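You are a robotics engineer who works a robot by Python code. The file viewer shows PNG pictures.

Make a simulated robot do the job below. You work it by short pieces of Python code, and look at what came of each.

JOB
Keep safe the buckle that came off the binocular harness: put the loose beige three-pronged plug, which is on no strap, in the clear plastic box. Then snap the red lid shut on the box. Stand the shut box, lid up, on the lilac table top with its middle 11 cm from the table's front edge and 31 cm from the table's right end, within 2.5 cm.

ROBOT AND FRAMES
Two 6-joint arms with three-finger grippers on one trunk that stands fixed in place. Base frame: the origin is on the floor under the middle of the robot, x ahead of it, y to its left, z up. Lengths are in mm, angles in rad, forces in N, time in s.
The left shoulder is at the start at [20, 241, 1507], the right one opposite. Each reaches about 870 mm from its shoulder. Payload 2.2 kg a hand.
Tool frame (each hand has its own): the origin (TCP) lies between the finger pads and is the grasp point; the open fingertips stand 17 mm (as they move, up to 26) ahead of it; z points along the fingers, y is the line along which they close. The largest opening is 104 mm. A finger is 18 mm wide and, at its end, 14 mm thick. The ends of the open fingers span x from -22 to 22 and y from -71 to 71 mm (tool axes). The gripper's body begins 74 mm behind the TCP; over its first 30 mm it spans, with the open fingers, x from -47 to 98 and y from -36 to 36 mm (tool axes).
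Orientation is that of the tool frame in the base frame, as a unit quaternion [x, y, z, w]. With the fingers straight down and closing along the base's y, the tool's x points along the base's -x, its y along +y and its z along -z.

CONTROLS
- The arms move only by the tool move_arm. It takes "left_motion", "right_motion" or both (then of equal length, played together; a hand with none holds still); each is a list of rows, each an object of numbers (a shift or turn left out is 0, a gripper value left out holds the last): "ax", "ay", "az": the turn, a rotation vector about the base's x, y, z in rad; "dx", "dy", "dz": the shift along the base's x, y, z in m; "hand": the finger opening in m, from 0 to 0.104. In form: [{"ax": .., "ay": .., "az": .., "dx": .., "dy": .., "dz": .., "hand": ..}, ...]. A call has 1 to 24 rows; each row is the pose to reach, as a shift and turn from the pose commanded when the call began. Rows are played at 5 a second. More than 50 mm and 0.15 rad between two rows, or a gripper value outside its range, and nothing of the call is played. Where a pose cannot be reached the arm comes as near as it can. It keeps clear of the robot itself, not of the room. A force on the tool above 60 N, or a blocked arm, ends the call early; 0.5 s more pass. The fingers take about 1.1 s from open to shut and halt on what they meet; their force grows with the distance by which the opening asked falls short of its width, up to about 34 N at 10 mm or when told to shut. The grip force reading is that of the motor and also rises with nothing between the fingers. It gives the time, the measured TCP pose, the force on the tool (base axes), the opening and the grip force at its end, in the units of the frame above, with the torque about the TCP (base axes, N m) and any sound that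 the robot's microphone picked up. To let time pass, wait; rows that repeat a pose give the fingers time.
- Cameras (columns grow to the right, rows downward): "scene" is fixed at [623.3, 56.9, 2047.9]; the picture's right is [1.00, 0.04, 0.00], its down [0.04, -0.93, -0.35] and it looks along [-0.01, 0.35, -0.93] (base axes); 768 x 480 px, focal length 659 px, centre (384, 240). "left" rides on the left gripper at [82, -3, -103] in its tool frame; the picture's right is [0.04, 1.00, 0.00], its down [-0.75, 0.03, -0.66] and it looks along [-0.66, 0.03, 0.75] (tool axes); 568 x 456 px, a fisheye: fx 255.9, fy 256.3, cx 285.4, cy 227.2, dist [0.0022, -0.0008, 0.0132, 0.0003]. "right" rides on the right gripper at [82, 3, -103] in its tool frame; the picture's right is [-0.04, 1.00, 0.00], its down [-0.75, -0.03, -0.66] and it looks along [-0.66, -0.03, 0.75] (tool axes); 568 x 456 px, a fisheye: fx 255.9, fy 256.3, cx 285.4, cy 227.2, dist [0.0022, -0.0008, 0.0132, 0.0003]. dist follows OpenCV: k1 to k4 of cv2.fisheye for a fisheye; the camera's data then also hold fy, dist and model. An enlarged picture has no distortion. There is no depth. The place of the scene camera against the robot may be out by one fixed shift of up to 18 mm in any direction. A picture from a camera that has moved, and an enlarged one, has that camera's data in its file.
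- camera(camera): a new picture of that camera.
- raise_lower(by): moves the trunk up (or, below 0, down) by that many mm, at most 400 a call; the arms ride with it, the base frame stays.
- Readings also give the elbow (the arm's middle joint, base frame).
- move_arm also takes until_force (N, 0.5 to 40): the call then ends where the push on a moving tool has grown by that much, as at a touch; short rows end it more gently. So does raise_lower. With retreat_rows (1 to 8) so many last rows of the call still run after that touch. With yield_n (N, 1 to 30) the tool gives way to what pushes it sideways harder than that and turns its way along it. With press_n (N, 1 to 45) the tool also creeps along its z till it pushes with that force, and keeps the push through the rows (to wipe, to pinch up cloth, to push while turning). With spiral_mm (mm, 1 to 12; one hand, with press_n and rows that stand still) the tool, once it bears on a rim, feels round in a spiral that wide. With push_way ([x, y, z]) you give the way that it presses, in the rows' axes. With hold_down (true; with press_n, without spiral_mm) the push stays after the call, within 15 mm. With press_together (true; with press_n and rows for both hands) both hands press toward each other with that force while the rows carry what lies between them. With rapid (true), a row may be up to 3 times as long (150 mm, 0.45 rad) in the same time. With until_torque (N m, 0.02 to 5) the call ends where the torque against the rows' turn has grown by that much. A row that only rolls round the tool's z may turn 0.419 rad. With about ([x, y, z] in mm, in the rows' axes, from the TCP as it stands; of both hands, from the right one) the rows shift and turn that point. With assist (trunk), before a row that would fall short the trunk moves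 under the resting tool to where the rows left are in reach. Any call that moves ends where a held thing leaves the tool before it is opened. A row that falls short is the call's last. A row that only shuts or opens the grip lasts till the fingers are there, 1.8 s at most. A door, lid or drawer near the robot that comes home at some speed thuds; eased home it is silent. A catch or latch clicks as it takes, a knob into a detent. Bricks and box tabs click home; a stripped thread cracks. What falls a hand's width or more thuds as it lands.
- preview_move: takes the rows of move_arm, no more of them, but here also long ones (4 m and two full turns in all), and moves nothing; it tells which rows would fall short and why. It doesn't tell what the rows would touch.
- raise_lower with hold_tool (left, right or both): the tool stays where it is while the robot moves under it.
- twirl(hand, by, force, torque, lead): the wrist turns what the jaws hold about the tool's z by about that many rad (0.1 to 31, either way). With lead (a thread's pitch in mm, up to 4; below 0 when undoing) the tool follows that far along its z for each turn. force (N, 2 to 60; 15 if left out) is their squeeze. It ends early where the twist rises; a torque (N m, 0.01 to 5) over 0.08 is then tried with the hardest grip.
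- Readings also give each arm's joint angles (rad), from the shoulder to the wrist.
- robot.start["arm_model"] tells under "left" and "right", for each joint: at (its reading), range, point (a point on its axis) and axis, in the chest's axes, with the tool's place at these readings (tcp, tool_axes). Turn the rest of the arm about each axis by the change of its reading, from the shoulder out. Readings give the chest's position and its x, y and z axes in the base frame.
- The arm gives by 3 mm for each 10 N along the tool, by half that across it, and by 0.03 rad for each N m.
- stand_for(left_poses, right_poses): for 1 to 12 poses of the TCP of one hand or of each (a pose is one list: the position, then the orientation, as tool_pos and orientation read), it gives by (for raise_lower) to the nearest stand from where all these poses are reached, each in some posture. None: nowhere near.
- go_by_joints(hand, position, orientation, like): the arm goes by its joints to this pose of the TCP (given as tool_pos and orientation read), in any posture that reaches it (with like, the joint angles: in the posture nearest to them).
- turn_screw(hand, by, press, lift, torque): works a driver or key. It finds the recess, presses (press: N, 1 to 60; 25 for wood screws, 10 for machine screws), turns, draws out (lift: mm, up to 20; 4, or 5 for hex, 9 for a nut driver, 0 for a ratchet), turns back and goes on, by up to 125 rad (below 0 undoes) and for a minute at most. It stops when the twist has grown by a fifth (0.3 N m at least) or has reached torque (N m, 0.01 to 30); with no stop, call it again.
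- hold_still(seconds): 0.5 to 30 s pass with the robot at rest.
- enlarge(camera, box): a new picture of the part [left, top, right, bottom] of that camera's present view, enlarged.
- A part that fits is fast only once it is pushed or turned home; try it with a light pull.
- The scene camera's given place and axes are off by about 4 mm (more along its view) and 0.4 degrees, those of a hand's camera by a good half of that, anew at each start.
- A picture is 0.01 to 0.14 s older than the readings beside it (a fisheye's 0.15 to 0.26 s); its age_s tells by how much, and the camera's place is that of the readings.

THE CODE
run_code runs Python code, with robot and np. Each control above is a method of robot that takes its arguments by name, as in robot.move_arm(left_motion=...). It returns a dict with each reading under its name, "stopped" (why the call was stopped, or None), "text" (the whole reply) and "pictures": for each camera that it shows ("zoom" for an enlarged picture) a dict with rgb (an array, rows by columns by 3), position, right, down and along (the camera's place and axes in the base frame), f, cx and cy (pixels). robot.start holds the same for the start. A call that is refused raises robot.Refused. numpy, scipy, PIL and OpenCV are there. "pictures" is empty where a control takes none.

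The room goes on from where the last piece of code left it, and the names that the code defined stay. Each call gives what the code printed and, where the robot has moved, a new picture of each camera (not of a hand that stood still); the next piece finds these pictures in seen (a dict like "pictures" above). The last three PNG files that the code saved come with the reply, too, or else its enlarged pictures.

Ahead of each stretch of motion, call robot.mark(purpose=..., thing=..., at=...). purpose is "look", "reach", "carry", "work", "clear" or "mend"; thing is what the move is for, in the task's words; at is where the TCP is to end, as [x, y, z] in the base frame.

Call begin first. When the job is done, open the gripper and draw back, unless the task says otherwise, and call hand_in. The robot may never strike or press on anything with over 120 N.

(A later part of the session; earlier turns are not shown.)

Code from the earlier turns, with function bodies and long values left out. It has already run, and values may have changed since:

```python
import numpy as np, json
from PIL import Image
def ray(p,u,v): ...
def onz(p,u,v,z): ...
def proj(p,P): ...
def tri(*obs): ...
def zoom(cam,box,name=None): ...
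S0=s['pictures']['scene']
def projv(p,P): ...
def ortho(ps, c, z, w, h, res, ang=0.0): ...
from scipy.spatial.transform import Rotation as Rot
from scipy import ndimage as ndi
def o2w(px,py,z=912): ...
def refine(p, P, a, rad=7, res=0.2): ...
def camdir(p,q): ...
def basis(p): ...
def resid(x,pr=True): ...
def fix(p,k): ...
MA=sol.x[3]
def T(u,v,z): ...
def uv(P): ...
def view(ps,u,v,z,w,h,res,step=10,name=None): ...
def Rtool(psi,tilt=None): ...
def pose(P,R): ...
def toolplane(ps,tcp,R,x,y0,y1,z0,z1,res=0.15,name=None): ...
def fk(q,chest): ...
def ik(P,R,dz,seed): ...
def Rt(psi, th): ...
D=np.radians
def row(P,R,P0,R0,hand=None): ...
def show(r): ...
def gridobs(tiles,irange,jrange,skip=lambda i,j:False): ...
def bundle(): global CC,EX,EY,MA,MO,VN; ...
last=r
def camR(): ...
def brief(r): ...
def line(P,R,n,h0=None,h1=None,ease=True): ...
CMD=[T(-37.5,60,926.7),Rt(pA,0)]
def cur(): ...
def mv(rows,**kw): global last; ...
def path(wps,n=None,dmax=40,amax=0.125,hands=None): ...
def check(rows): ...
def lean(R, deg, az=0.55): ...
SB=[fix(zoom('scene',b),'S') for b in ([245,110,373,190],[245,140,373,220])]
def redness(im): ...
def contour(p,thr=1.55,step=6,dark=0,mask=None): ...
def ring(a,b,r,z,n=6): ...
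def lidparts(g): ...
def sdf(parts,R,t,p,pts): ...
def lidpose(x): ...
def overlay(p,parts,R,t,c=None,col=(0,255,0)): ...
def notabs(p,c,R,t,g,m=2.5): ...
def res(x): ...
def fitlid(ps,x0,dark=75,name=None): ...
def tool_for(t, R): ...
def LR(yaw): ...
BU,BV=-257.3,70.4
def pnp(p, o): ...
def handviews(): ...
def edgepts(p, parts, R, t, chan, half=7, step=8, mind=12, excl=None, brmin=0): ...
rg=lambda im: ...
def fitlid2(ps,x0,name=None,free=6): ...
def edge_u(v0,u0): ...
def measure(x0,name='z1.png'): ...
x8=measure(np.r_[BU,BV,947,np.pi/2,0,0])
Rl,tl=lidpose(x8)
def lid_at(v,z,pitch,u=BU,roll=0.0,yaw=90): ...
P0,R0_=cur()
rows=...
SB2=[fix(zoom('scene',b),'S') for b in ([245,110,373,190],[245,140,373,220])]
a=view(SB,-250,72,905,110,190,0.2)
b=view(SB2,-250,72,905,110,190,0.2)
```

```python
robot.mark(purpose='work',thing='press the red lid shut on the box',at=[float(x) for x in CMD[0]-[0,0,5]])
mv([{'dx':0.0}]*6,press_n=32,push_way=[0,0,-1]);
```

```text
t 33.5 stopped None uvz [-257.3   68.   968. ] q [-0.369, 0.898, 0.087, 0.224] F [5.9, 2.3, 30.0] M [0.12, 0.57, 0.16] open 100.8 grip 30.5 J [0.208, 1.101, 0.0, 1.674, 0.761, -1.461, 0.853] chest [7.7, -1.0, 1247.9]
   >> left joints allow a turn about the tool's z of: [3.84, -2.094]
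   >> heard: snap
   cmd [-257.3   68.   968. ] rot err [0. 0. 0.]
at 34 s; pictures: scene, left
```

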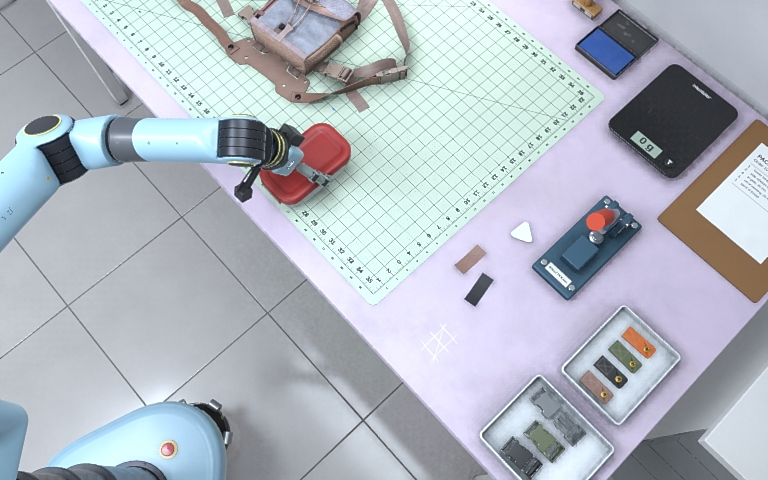

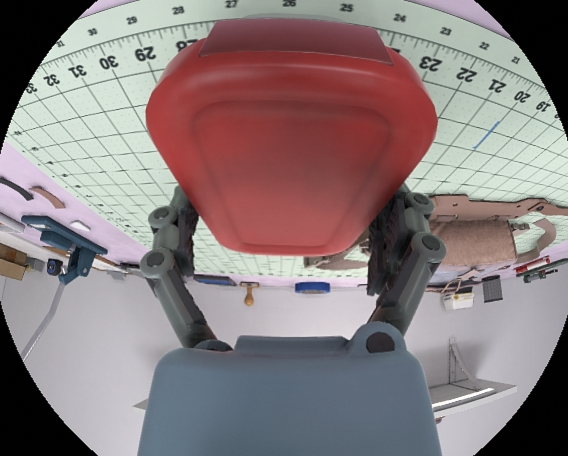

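```python
x10=measure(np.r_[BU,69,942,np.pi/2,0,0])
zoom('scene',[255,140,355,215],'z2.png');zoom('scene',[290,115,370,185],'z3.png');
print(last['text'])
```

```text
pnp n 63 shift uvz [-0.37  1.01 -1.04] rot [ 0.066  0.033 -0.002] res 0.19971054220635498
lid uvz [-256.882   68.755  943.872] yaw,roll,pitch [90.256 -0.237 -0.408] res [0.136 0.779] 122
lid uvz [-256.67    68.254  943.727] yaw,roll,pitch [89.912 -0.637 -0.158] res [0.16  0.722] [38, 41, 31, 71]
time: 33.5
left_tool_pos: [469.5, 611.4, 968.0]
left_orientation: [-0.369, 0.898, 0.087, 0.224]
left_contact_force: [5.9, 2.3, 30.0]
left_mean force: [3.9, 3.2, 21.54]
left_torque: [0.12, 0.57, 0.16]
left_opening: 100.8
left_finger_force: 30.5
left_joint angles: [0.208, 1.101, 0.0, 1.674, 0.761, -1.461, 0.853]
left_elbow: [85.5, 546.5, 1100.3]
right_tool_pos: [513.0, -241.8, 844.9]
right_orientation: [-0.001, 1.0, 0.0, -0.008]
right_contact_force: [0.2, -0.6, -1.0]
right_mean force: [-0.07, -0.06, -0.1]
right_torque: [0.02, -0.02, -0.02]
right_opening: 104.0
right_finger_force: 0.1
right_joint angles: [0.515, -0.002, 0.0, 1.51, -0.003, -2.005, 0.0]
right_elbow: [214.5, -244.7, 956.5]
left joints allow a turn about the tool's z of: [3.84, -2.094]
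trunk travel left (down, up): [-441.0, 301.0]
chest position: [7.7, -1.0, 1247.9]
chest axes: [[0.9993, 0.0, -0.0369], [0.0001, 1.0, 0.0019], [0.0369, -0.0019, 0.9993]]
heard: snap
at 34 s; pictures: z2.png, z3.png
```

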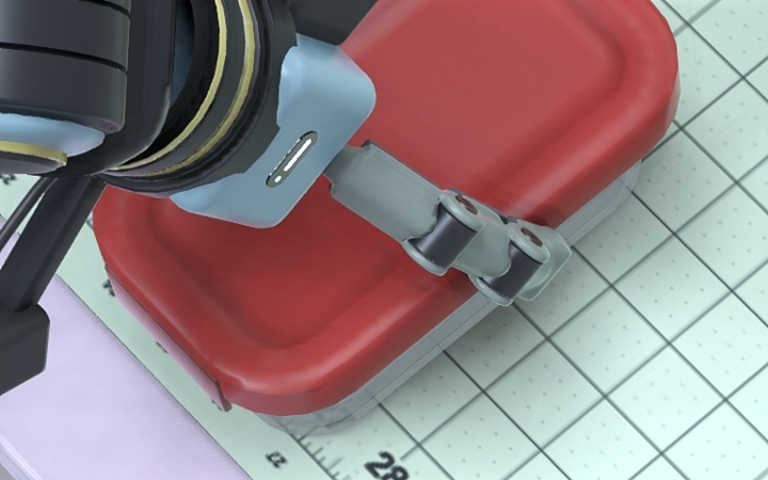

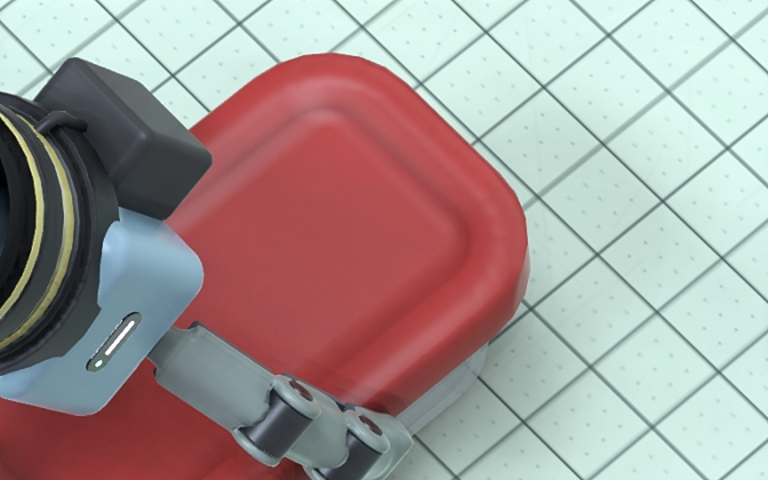

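```python
SB3=[fix(zoom('scene',b),'S') for b in ([245,110,373,190],[245,140,373,220])]
def strips(ps):
    im=np.array(ortho(ps,T(-230,70,905),905,40,160,0.05,MA)).astype(float); out=[]
    for v0 in (32,38,44,57,62,112,117):
        y=int(1600-(v0-70)/0.05); pr=np.median(im[y-30:y+30],axis=0)
        def pk(sig,lo,hi):
            g=np.abs(ndi.gaussian_filter1d(sig,4,order=1)); a=int(400+(lo+230)/.05);b=int(400+(hi+230)/.05);k=a+g[a:b].argmax()
            w=g[k-6:k+7]; return -230+(np.arange(k-6,k+7)@w**3/(w**3).sum()-400)*.05
        e1=pk(pr[:,1],-234,-227); e2=pk(pr[:,1],-225,-220); out.append([v0,e1,e2,e2-e1])
    return np.array(out)
A_,B_=strips(SB2),strips(SB3);print(A_);print(B_);print('sink',(A_[:,3]-B_[:,3])/0.42)
a=view(SB2,-250,72,905,110,210,0.22);b=view(SB3,-250,72,905,110,210,0.22)
Image.fromarray(np.hstack([np.array(a),np.array(b)])).save('z1.png')
```

```text
[[  32.    -228.403 -220.76     7.642]
 [  38.    -228.421 -220.727    7.694]
 [  44.    -228.435 -220.74     7.695]
 [  57.    -228.459 -220.737    7.722]
 [  62.    -228.495 -220.738    7.757]
 [ 112.    -228.618 -220.921    7.697]
 [ 117.    -228.646 -220.951    7.694]]
[[  32.    -228.296 -220.798    7.498]
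 [  38.    -228.286 -220.757    7.529]
 [  44.    -228.266 -220.738    7.528]
 [  57.    -228.255 -220.695    7.56 ]
 [  62.    -228.257 -220.668    7.589]
 [ 112.    -228.165 -220.641    7.524]
 [ 117.    -228.168 -220.658    7.51 ]]
sink [0.344 0.392 0.397 0.387 0.399 0.411 0.439]
at 34 s; pictures: z1.png
```

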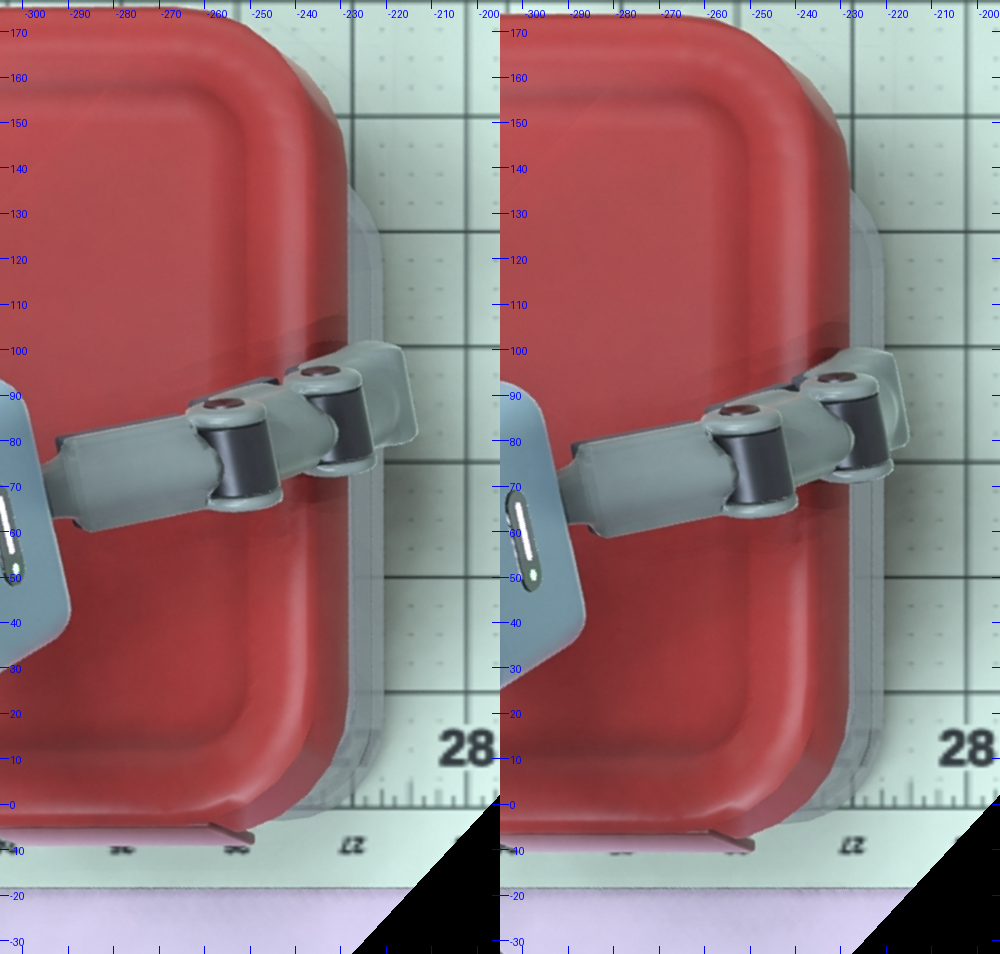

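```python
TU,TV=182.5,45.0
robot.mark(purpose='carry',thing='shut box to its place on the lilac table top',at=[float(x) for x in T(TU,TV,967)])
mv([{'dz':0.005},{'dz':0.012},{'dz':0.020},{'dz':0.026},{'dz':0.028}]);
zoom('scene',[240,105,400,215],'z1.png');
```

```text
t 34.7 stopped None uvz [-257.4   68.   982.6] q [-0.368, 0.899, 0.079, 0.224] F [-0.2, -0.3, -0.2] M [0.01, -0.01, 0.01] open 97.9 grip 32.2 J [0.208, 1.147, 0.0, 1.693, 0.815, -1.463, 0.873] chest [10.9, -0.0, 1248.0]
   >> left joints allow a turn about the tool's z of: [3.84, -2.094]
   cmd [-257.3   68.   996. ] rot err [-0.81 -0.3  -0.35]
at 35 s; pictures: scene, left, z1.png
```

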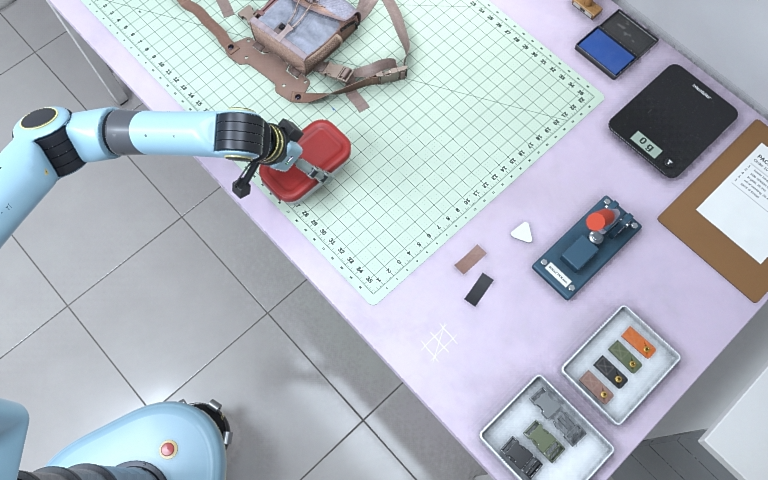

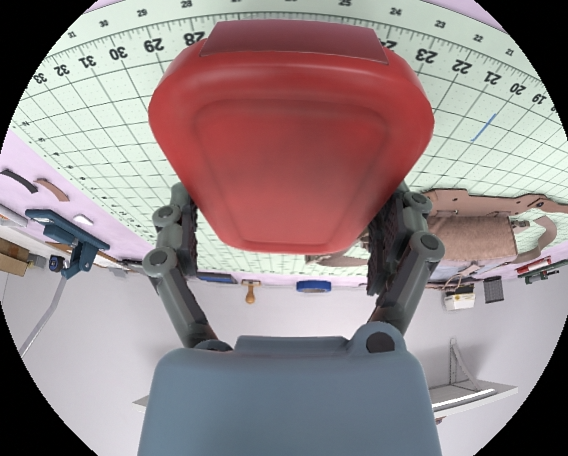

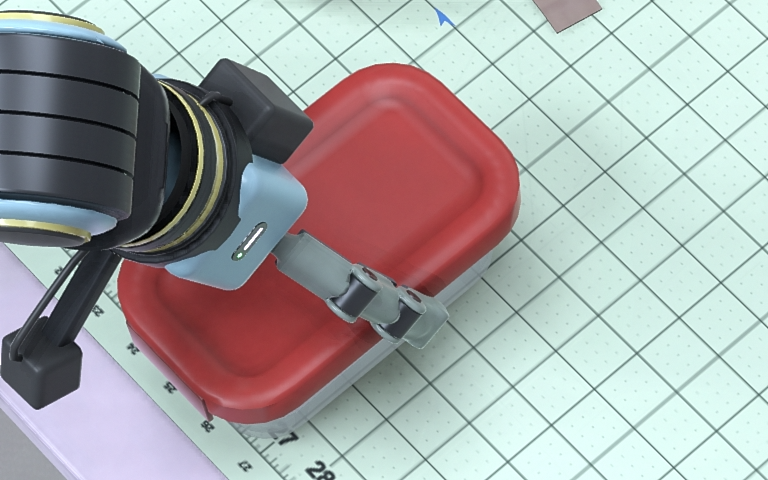

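```python
CMD[0]=np.array(last['left_tool_pos'],float);CMD[1]=camR()
x11=measure(np.r_[BU,68,955,np.pi/2,0,0])
SB4=[fix(zoom('scene',b),'S') for b in ([245,110,373,190],[245,140,373,220])]
SE=[fix(zoom('scene',b),'S') for b in ([370,320,498,400],[420,390,548,470],[600,390,728,470],[640,330,768,410],[400,290,528,370])]
view([fix(S0,'S')]+SE,300,40,900,440,260,0.35,step=20,name='z1.png')
Rl,tl=lidpose(x11)
INH=(CMD[1].inv().apply(tl-CMD[0]),CMD[1].inv()*Rot.from_matrix(Rl))
wps=[tool_for(T(-225,66,975),LR(D(88))),tool_for(T(-40,52,984),LR(D(72))),tool_for(T(150,45,974),LR(D(55))),tool_for(T(TU,TV,952),LR(D(52)))]
rows=path(wps,dmax=36);check(rows)
```

```text
pnp n 24 shift uvz [ 0.89 -0.05 -4.25] rot [-0.031  0.137  0.105] res 0.16102662886857688
lid uvz [-256.524   69.461  951.142] yaw,roll,pitch [90.221 -0.119  0.224] res [0.1   0.569] 133
lid uvz [-257.162   69.279  951.857] yaw,roll,pitch [91.062  0.414 -0.376] res [0.205 1.014] [37, 40, 38, 62]
[-246.3   66.9  993.1] [ 0.26  1.12  0.    1.7   0.8  -1.51  0.84] 0.0 None
[-221.4   64.6 1006.2] [ 0.36  1.03  0.    1.7   0.74 -1.61  0.77] 0.0 None
[-187.7   61.6 1009.6] [ 0.46  0.9   0.    1.69  0.64 -1.69  0.68] 0.0 None
[-153.9   58.9 1011.9] [ 0.54  0.78  0.    1.67  0.54 -1.74  0.59] 0.0 None
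[-120.    56.3 1013.4] [ 0.61  0.67  0.    1.63  0.45 -1.77  0.51] 0.0 None
[ -86.1   53.9 1014.3] [ 0.67  0.57  0.    1.59  0.37 -1.79  0.44] 0.0 None
[ -52.2   51.7 1014.7] [ 0.72  0.48  0.    1.54  0.29 -1.78  0.37] 0.0 None
[ -18.2   49.9 1014.6] [ 0.78  0.4   0.    1.47  0.23 -1.76  0.31] 0.0 None
[  15.7   48.3 1014. ] [ 0.83  0.32  0.    1.4   0.17 -1.73  0.25] 0.0 None
[  49.7   46.9 1012.9] [ 0.89  0.26  0.    1.3   0.13 -1.69  0.2 ] 0.0 None
[  83.6   45.8 1011. ] [ 0.94  0.2   0.    1.2   0.09 -1.64  0.15] 0.0 None
[ 117.5   44.9 1008.3] [ 1.01  0.15  0.    1.07  0.07 -1.57  0.11] 0.0 None
[ 151.3   44.3 1004.3] [ 1.08  0.1   0.    0.9   0.05 -1.48  0.08] 0.0 None
[172.5  44.3 990.5] [ 1.13  0.08  0.    0.76  0.04 -1.39  0.05] 0.0 None
[181.5  44.4 982.7] [ 1.16  0.07  0.    0.68  0.04 -1.33  0.04] 0.0 None
every row is in reach
at 35 s; pictures: scene, z1.png
```

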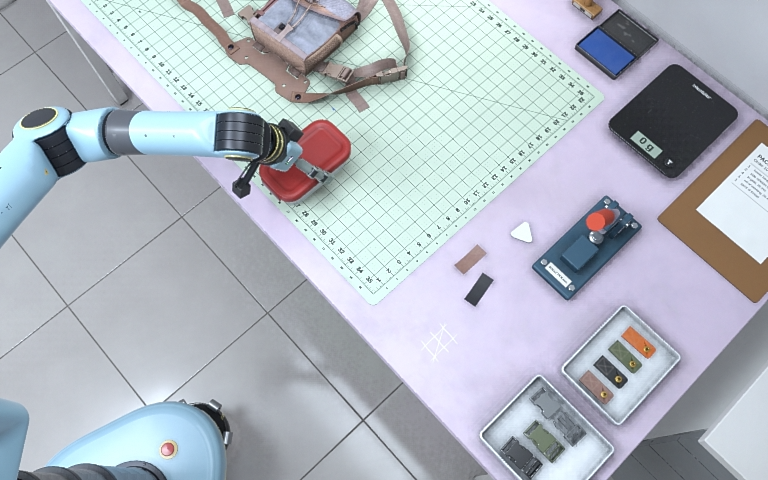

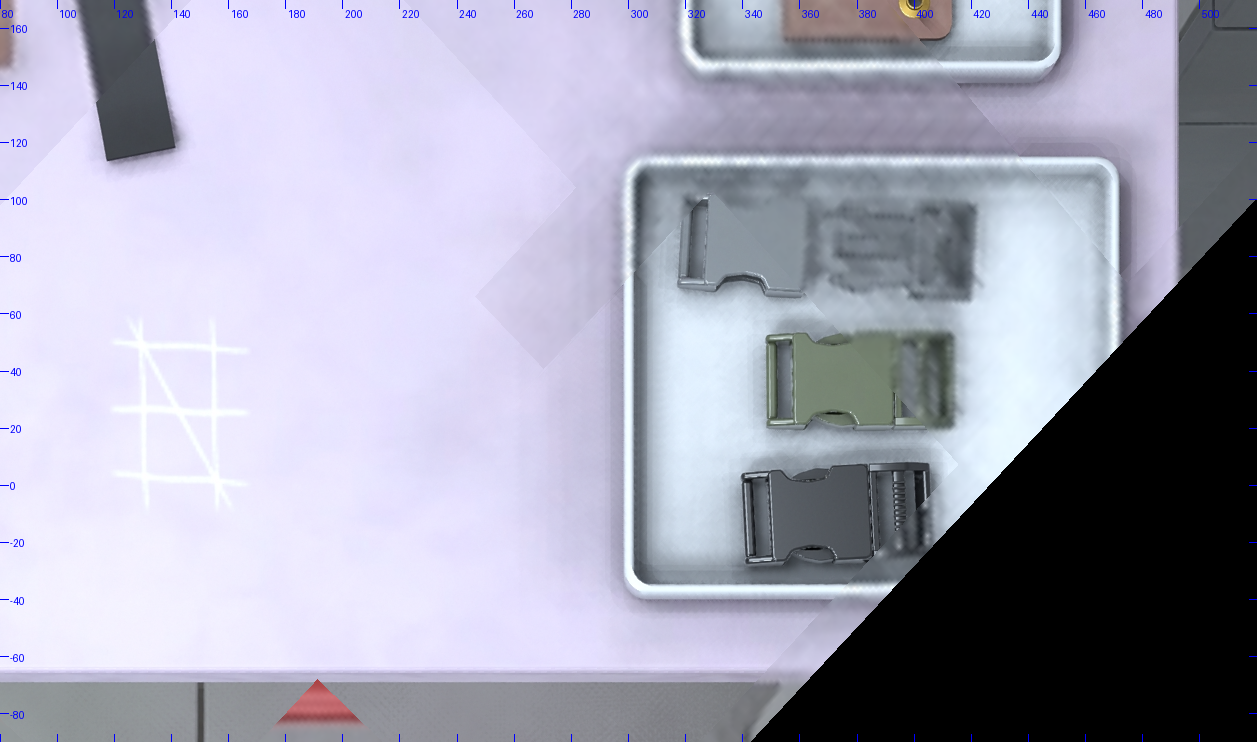

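```python
Rl,tl=lidpose(np.r_[-257.2,68.8,955,D(90.2),D(-0.1),0])
INH=(CMD[1].inv().apply(tl-CMD[0]),CMD[1].inv()*Rot.from_matrix(Rl))
TU,TV=182.5,44.5
wps=[tool_for(T(-225,66,975),LR(D(88))),tool_for(T(-40,52,984),LR(D(72))),tool_for(T(150,45,974),LR(D(55))),tool_for(T(TU,TV,952),LR(D(52)))]
rows=path(wps,dmax=36)
robot.mark(purpose='carry',thing='shut box to its place on the lilac table top',at=[float(x) for x in tool_for(T(TU,TV,942),LR(D(52)))[0]])
mv(rows)
if last['stopped'] is None:
    mv([{'dz':-0.003*i} for i in range(1,7)],until_force=3)
zoom('scene',[380,280,540,400],'z1.png');
```

```text
t 38.2 stopped None uvz [183.   41.9 979.2] q [-0.056, 0.97, 0.005, 0.239] F [-0.2, 0.2, -0.8] M [0.02, -0.02, -0.02] open 97.9 grip 33.1 J [1.147, 0.058, 0.0, 0.703, 0.012, -1.33, 0.068] chest [11.2, -0.2, 1248.0]
   >> left joints allow a turn about the tool's z of: [2.967, -2.793]
   cmd [181.9  43.9 979.6] rot err [ 0.25 -0.15  0.37]
t 40.0 stopped stopped in row 6 (left hand): the force on the tool changed by as much as was asked; the commanded pose now lies on the row's line, as far along as the tool got uvz [182.1  42.7 969.6] q [-0.051, 0.97, 0.002, 0.239] F [-1.9, -0.7, -0.9] M [-0.06, -0.06, -0.02] open 97.9 grip 32.6 J [1.138, 0.061, 0.0, 0.684, 0.021, -1.302, 0.059] chest [10.9, -0.3, 1248.0]
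   >> left joints allow a turn about the tool's z of: [2.967, -2.793]
   >> stopped in row 6 (left hand): the force on the tool changed by as much as was asked; the commanded pose now lies on the row's line, as far along as the tool got
   cmd [182.1  42.7 969.6] rot err [0. 0. 0.]
at 40 s; pictures: scene, left, z1.png
```

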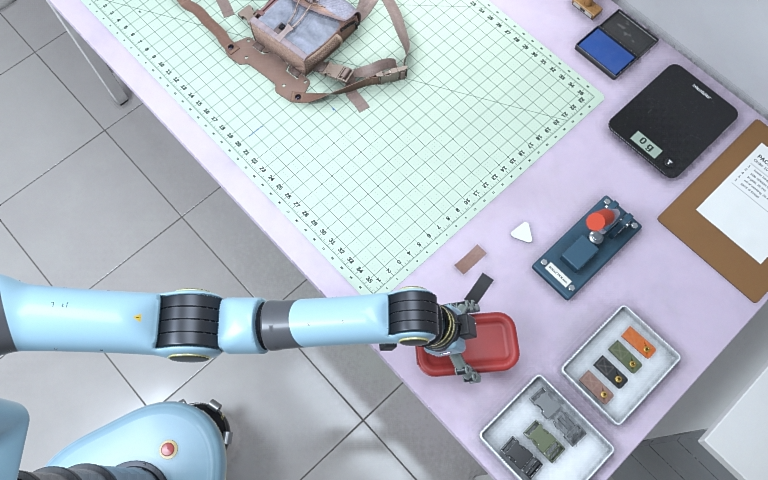

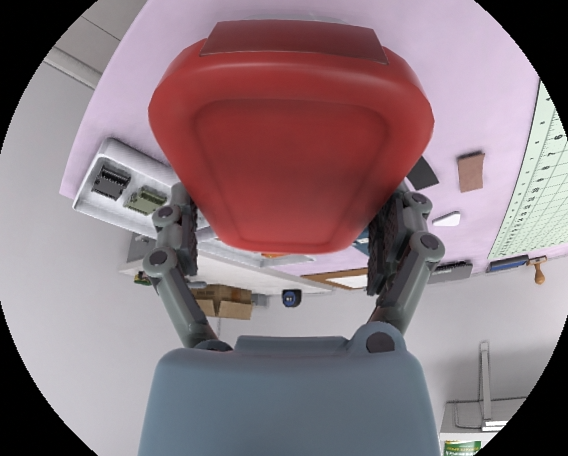

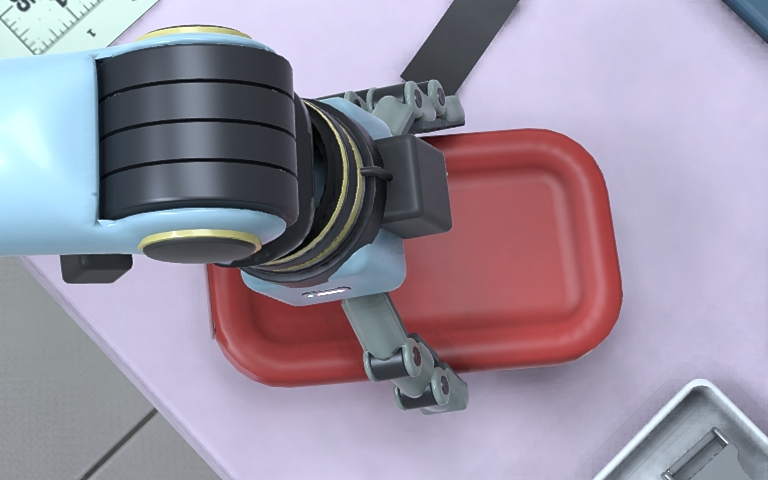

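```python
SF=[fix(zoom('scene',[396,295,540,385]),'S')]
lid12=[fix(zoom('left',b),'L') for b in ([145,10,295,160],[280,10,435,165],[170,120,400,270])]
x12=fitlid2(lid12+SF,np.r_[182.5,43,942,D(52),0,0])
if abs(x12[0]-182.5)<8 and abs(x12[1]-44.5)<8:
    P0,R0_=cur(); end=P0+np.array([-170,-5,110])
    robot.mark(purpose='clear',thing='shut box',at=[float(x) for x in end])
    mv([{'hand':0.104}])
    rows=path([(P0+np.array([-12,-1,35]),R0_),(P0+np.array([-70,-3,85]),R0_),(end,R0_)],dmax=38)
    print(robot.preview_move(left_motion=rows)['text'])
    mv(rows)
```

```text
lid uvz [182.356  44.623 944.441] yaw,roll,pitch [51.876  0.215 -0.275] res [0.197 0.844] [43, 32, 44, 82]
t 40.6 stopped None uvz [180.9  43.  969. ] q [-0.051, 0.97, 0.002, 0.238] F [0.3, 0.5, -0.1] M [-0.02, 0.01, 0.02] open 103.8 grip 0.1 J [1.134, 0.061, 0.0, 0.689, 0.021, -1.304, 0.059] chest [11.1, -0.3, 1248.0]
   >> left joints allow a turn about the tool's z of: [2.967, -2.793]
   cmd [182.1  42.7 969.6] rot err [-0.01  0.11  0.  ]
left hand would fall short: row 7, 8 (row 7: joint 5 at its end (1 is at the shoulder); short by 4.0 mm and 0.0 rad; the last pose is in reach with the trunk moved by 50.0 mm; with assist the robot looks for a place from which the rows are in reach)
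t 42.5 stopped None uvz [  78.2  -69.8 1077.2] q [-0.053, 0.969, 0.002, 0.24] F [0.5, -0.2, 0.1] M [0.0, 0.01, -0.01] open 103.8 grip 0.1 J [0.833, 0.091, 0.0, 1.7, 0.063, -2.009, 0.099] chest [11.2, -0.3, 1248.0]
   >> left hand out of reach, approached as far as the arm can: row 7 (row 7: joint 5 at its end (1 is at the shoulder); short by 3.0 mm and 0.0 rad)
   >> left joints allow a turn about the tool's z of: [2.967, -2.793]
   cmd [  65.2  -80.8 1079.6] rot err [-0.05 -0.14  0.23]
at 43 s; pictures: scene, left, 277_zoom.png, 278_zoom.png, 279_zoom.png
```

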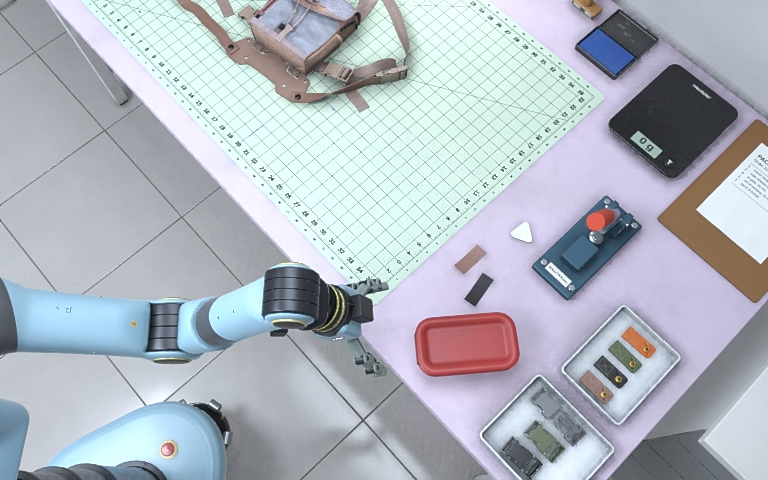

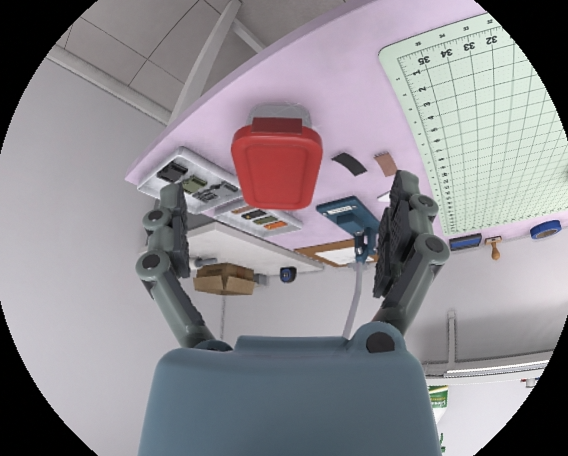

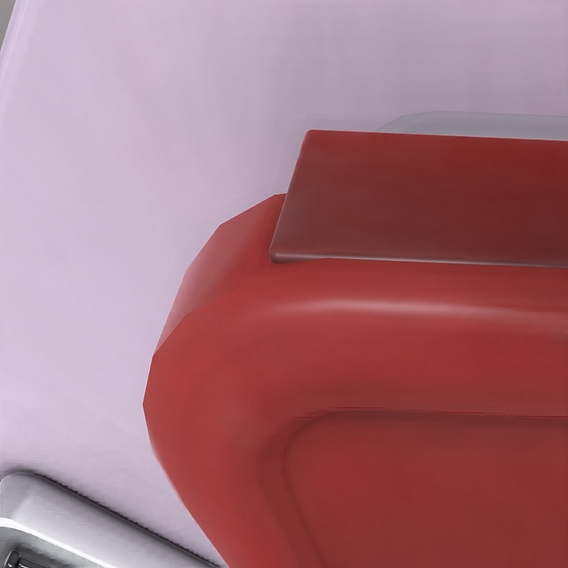

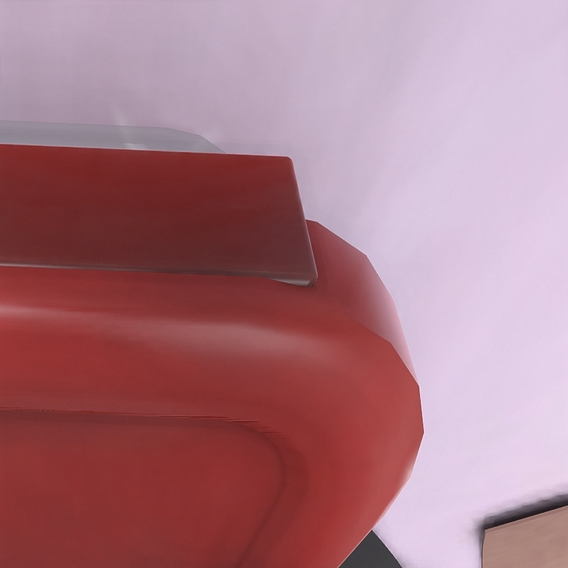

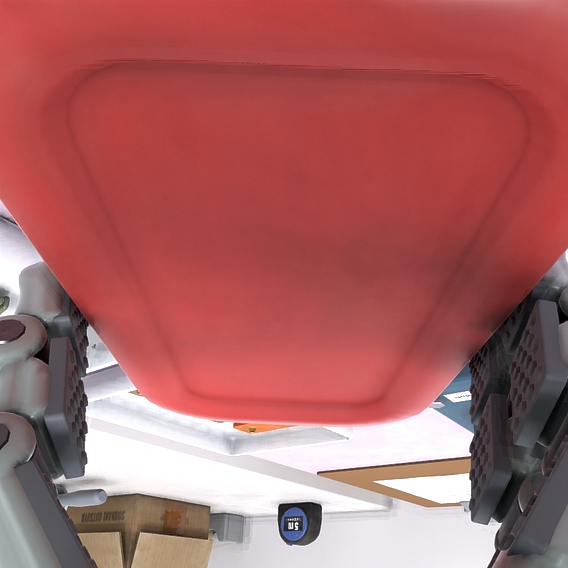

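```python
SF=[fix(zoom('scene',[396,295,540,385]),'S')]
LF=[fix(zoom('left',[215,95,340,220],'z2.png'),'L')]
x13=fitlid2(SF+LF,x12)
print('from front edge',x13[1]+65.5,'from right end',492.5-x13[0])
S9=robot.camera(camera='scene')['pictures']['scene']
d=np.abs(S9['rgb'].astype(int)-S0['rgb'].astype(int)).max(-1)
Image.fromarray(np.clip(d*4,0,255).astype(np.uint8)).save('z1.png')
RF=robot.camera(camera='right')['pictures']['right']
```

```text
lid uvz [182.291  44.118 943.345] yaw,roll,pitch [51.909 -2.098 -0.07 ] res [0.116 0.379] [154, 42]
from front edge 109.61767719207691 from right end 310.2093618316022
at 43 s; pictures: z2.png, z1.png
```

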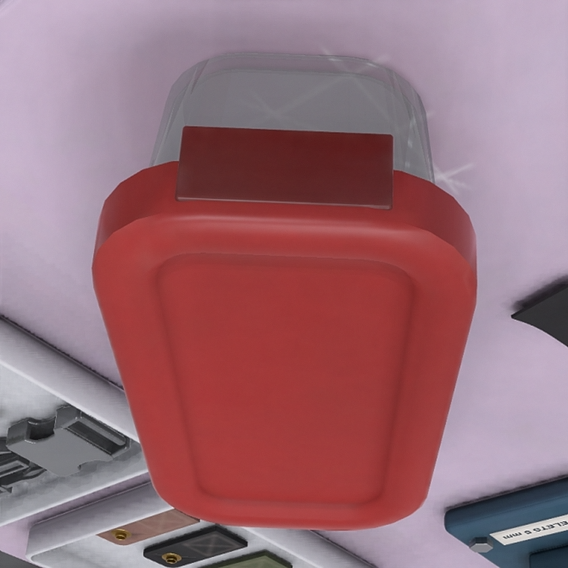

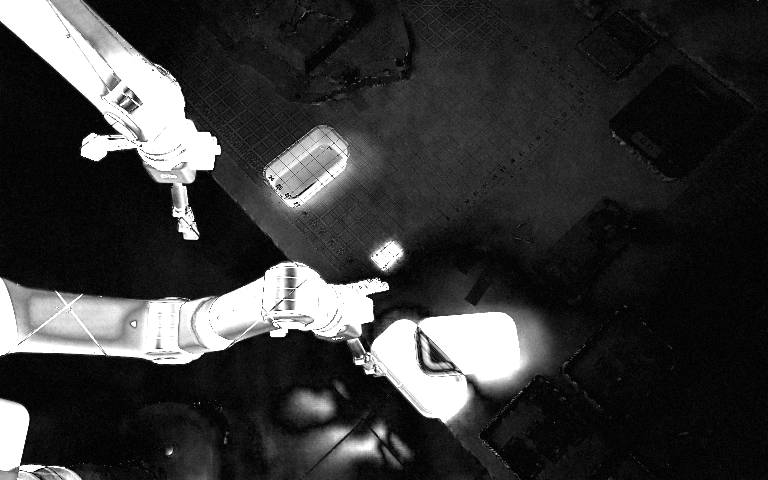

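Request:
hand_in()

```text
Handed in.
```

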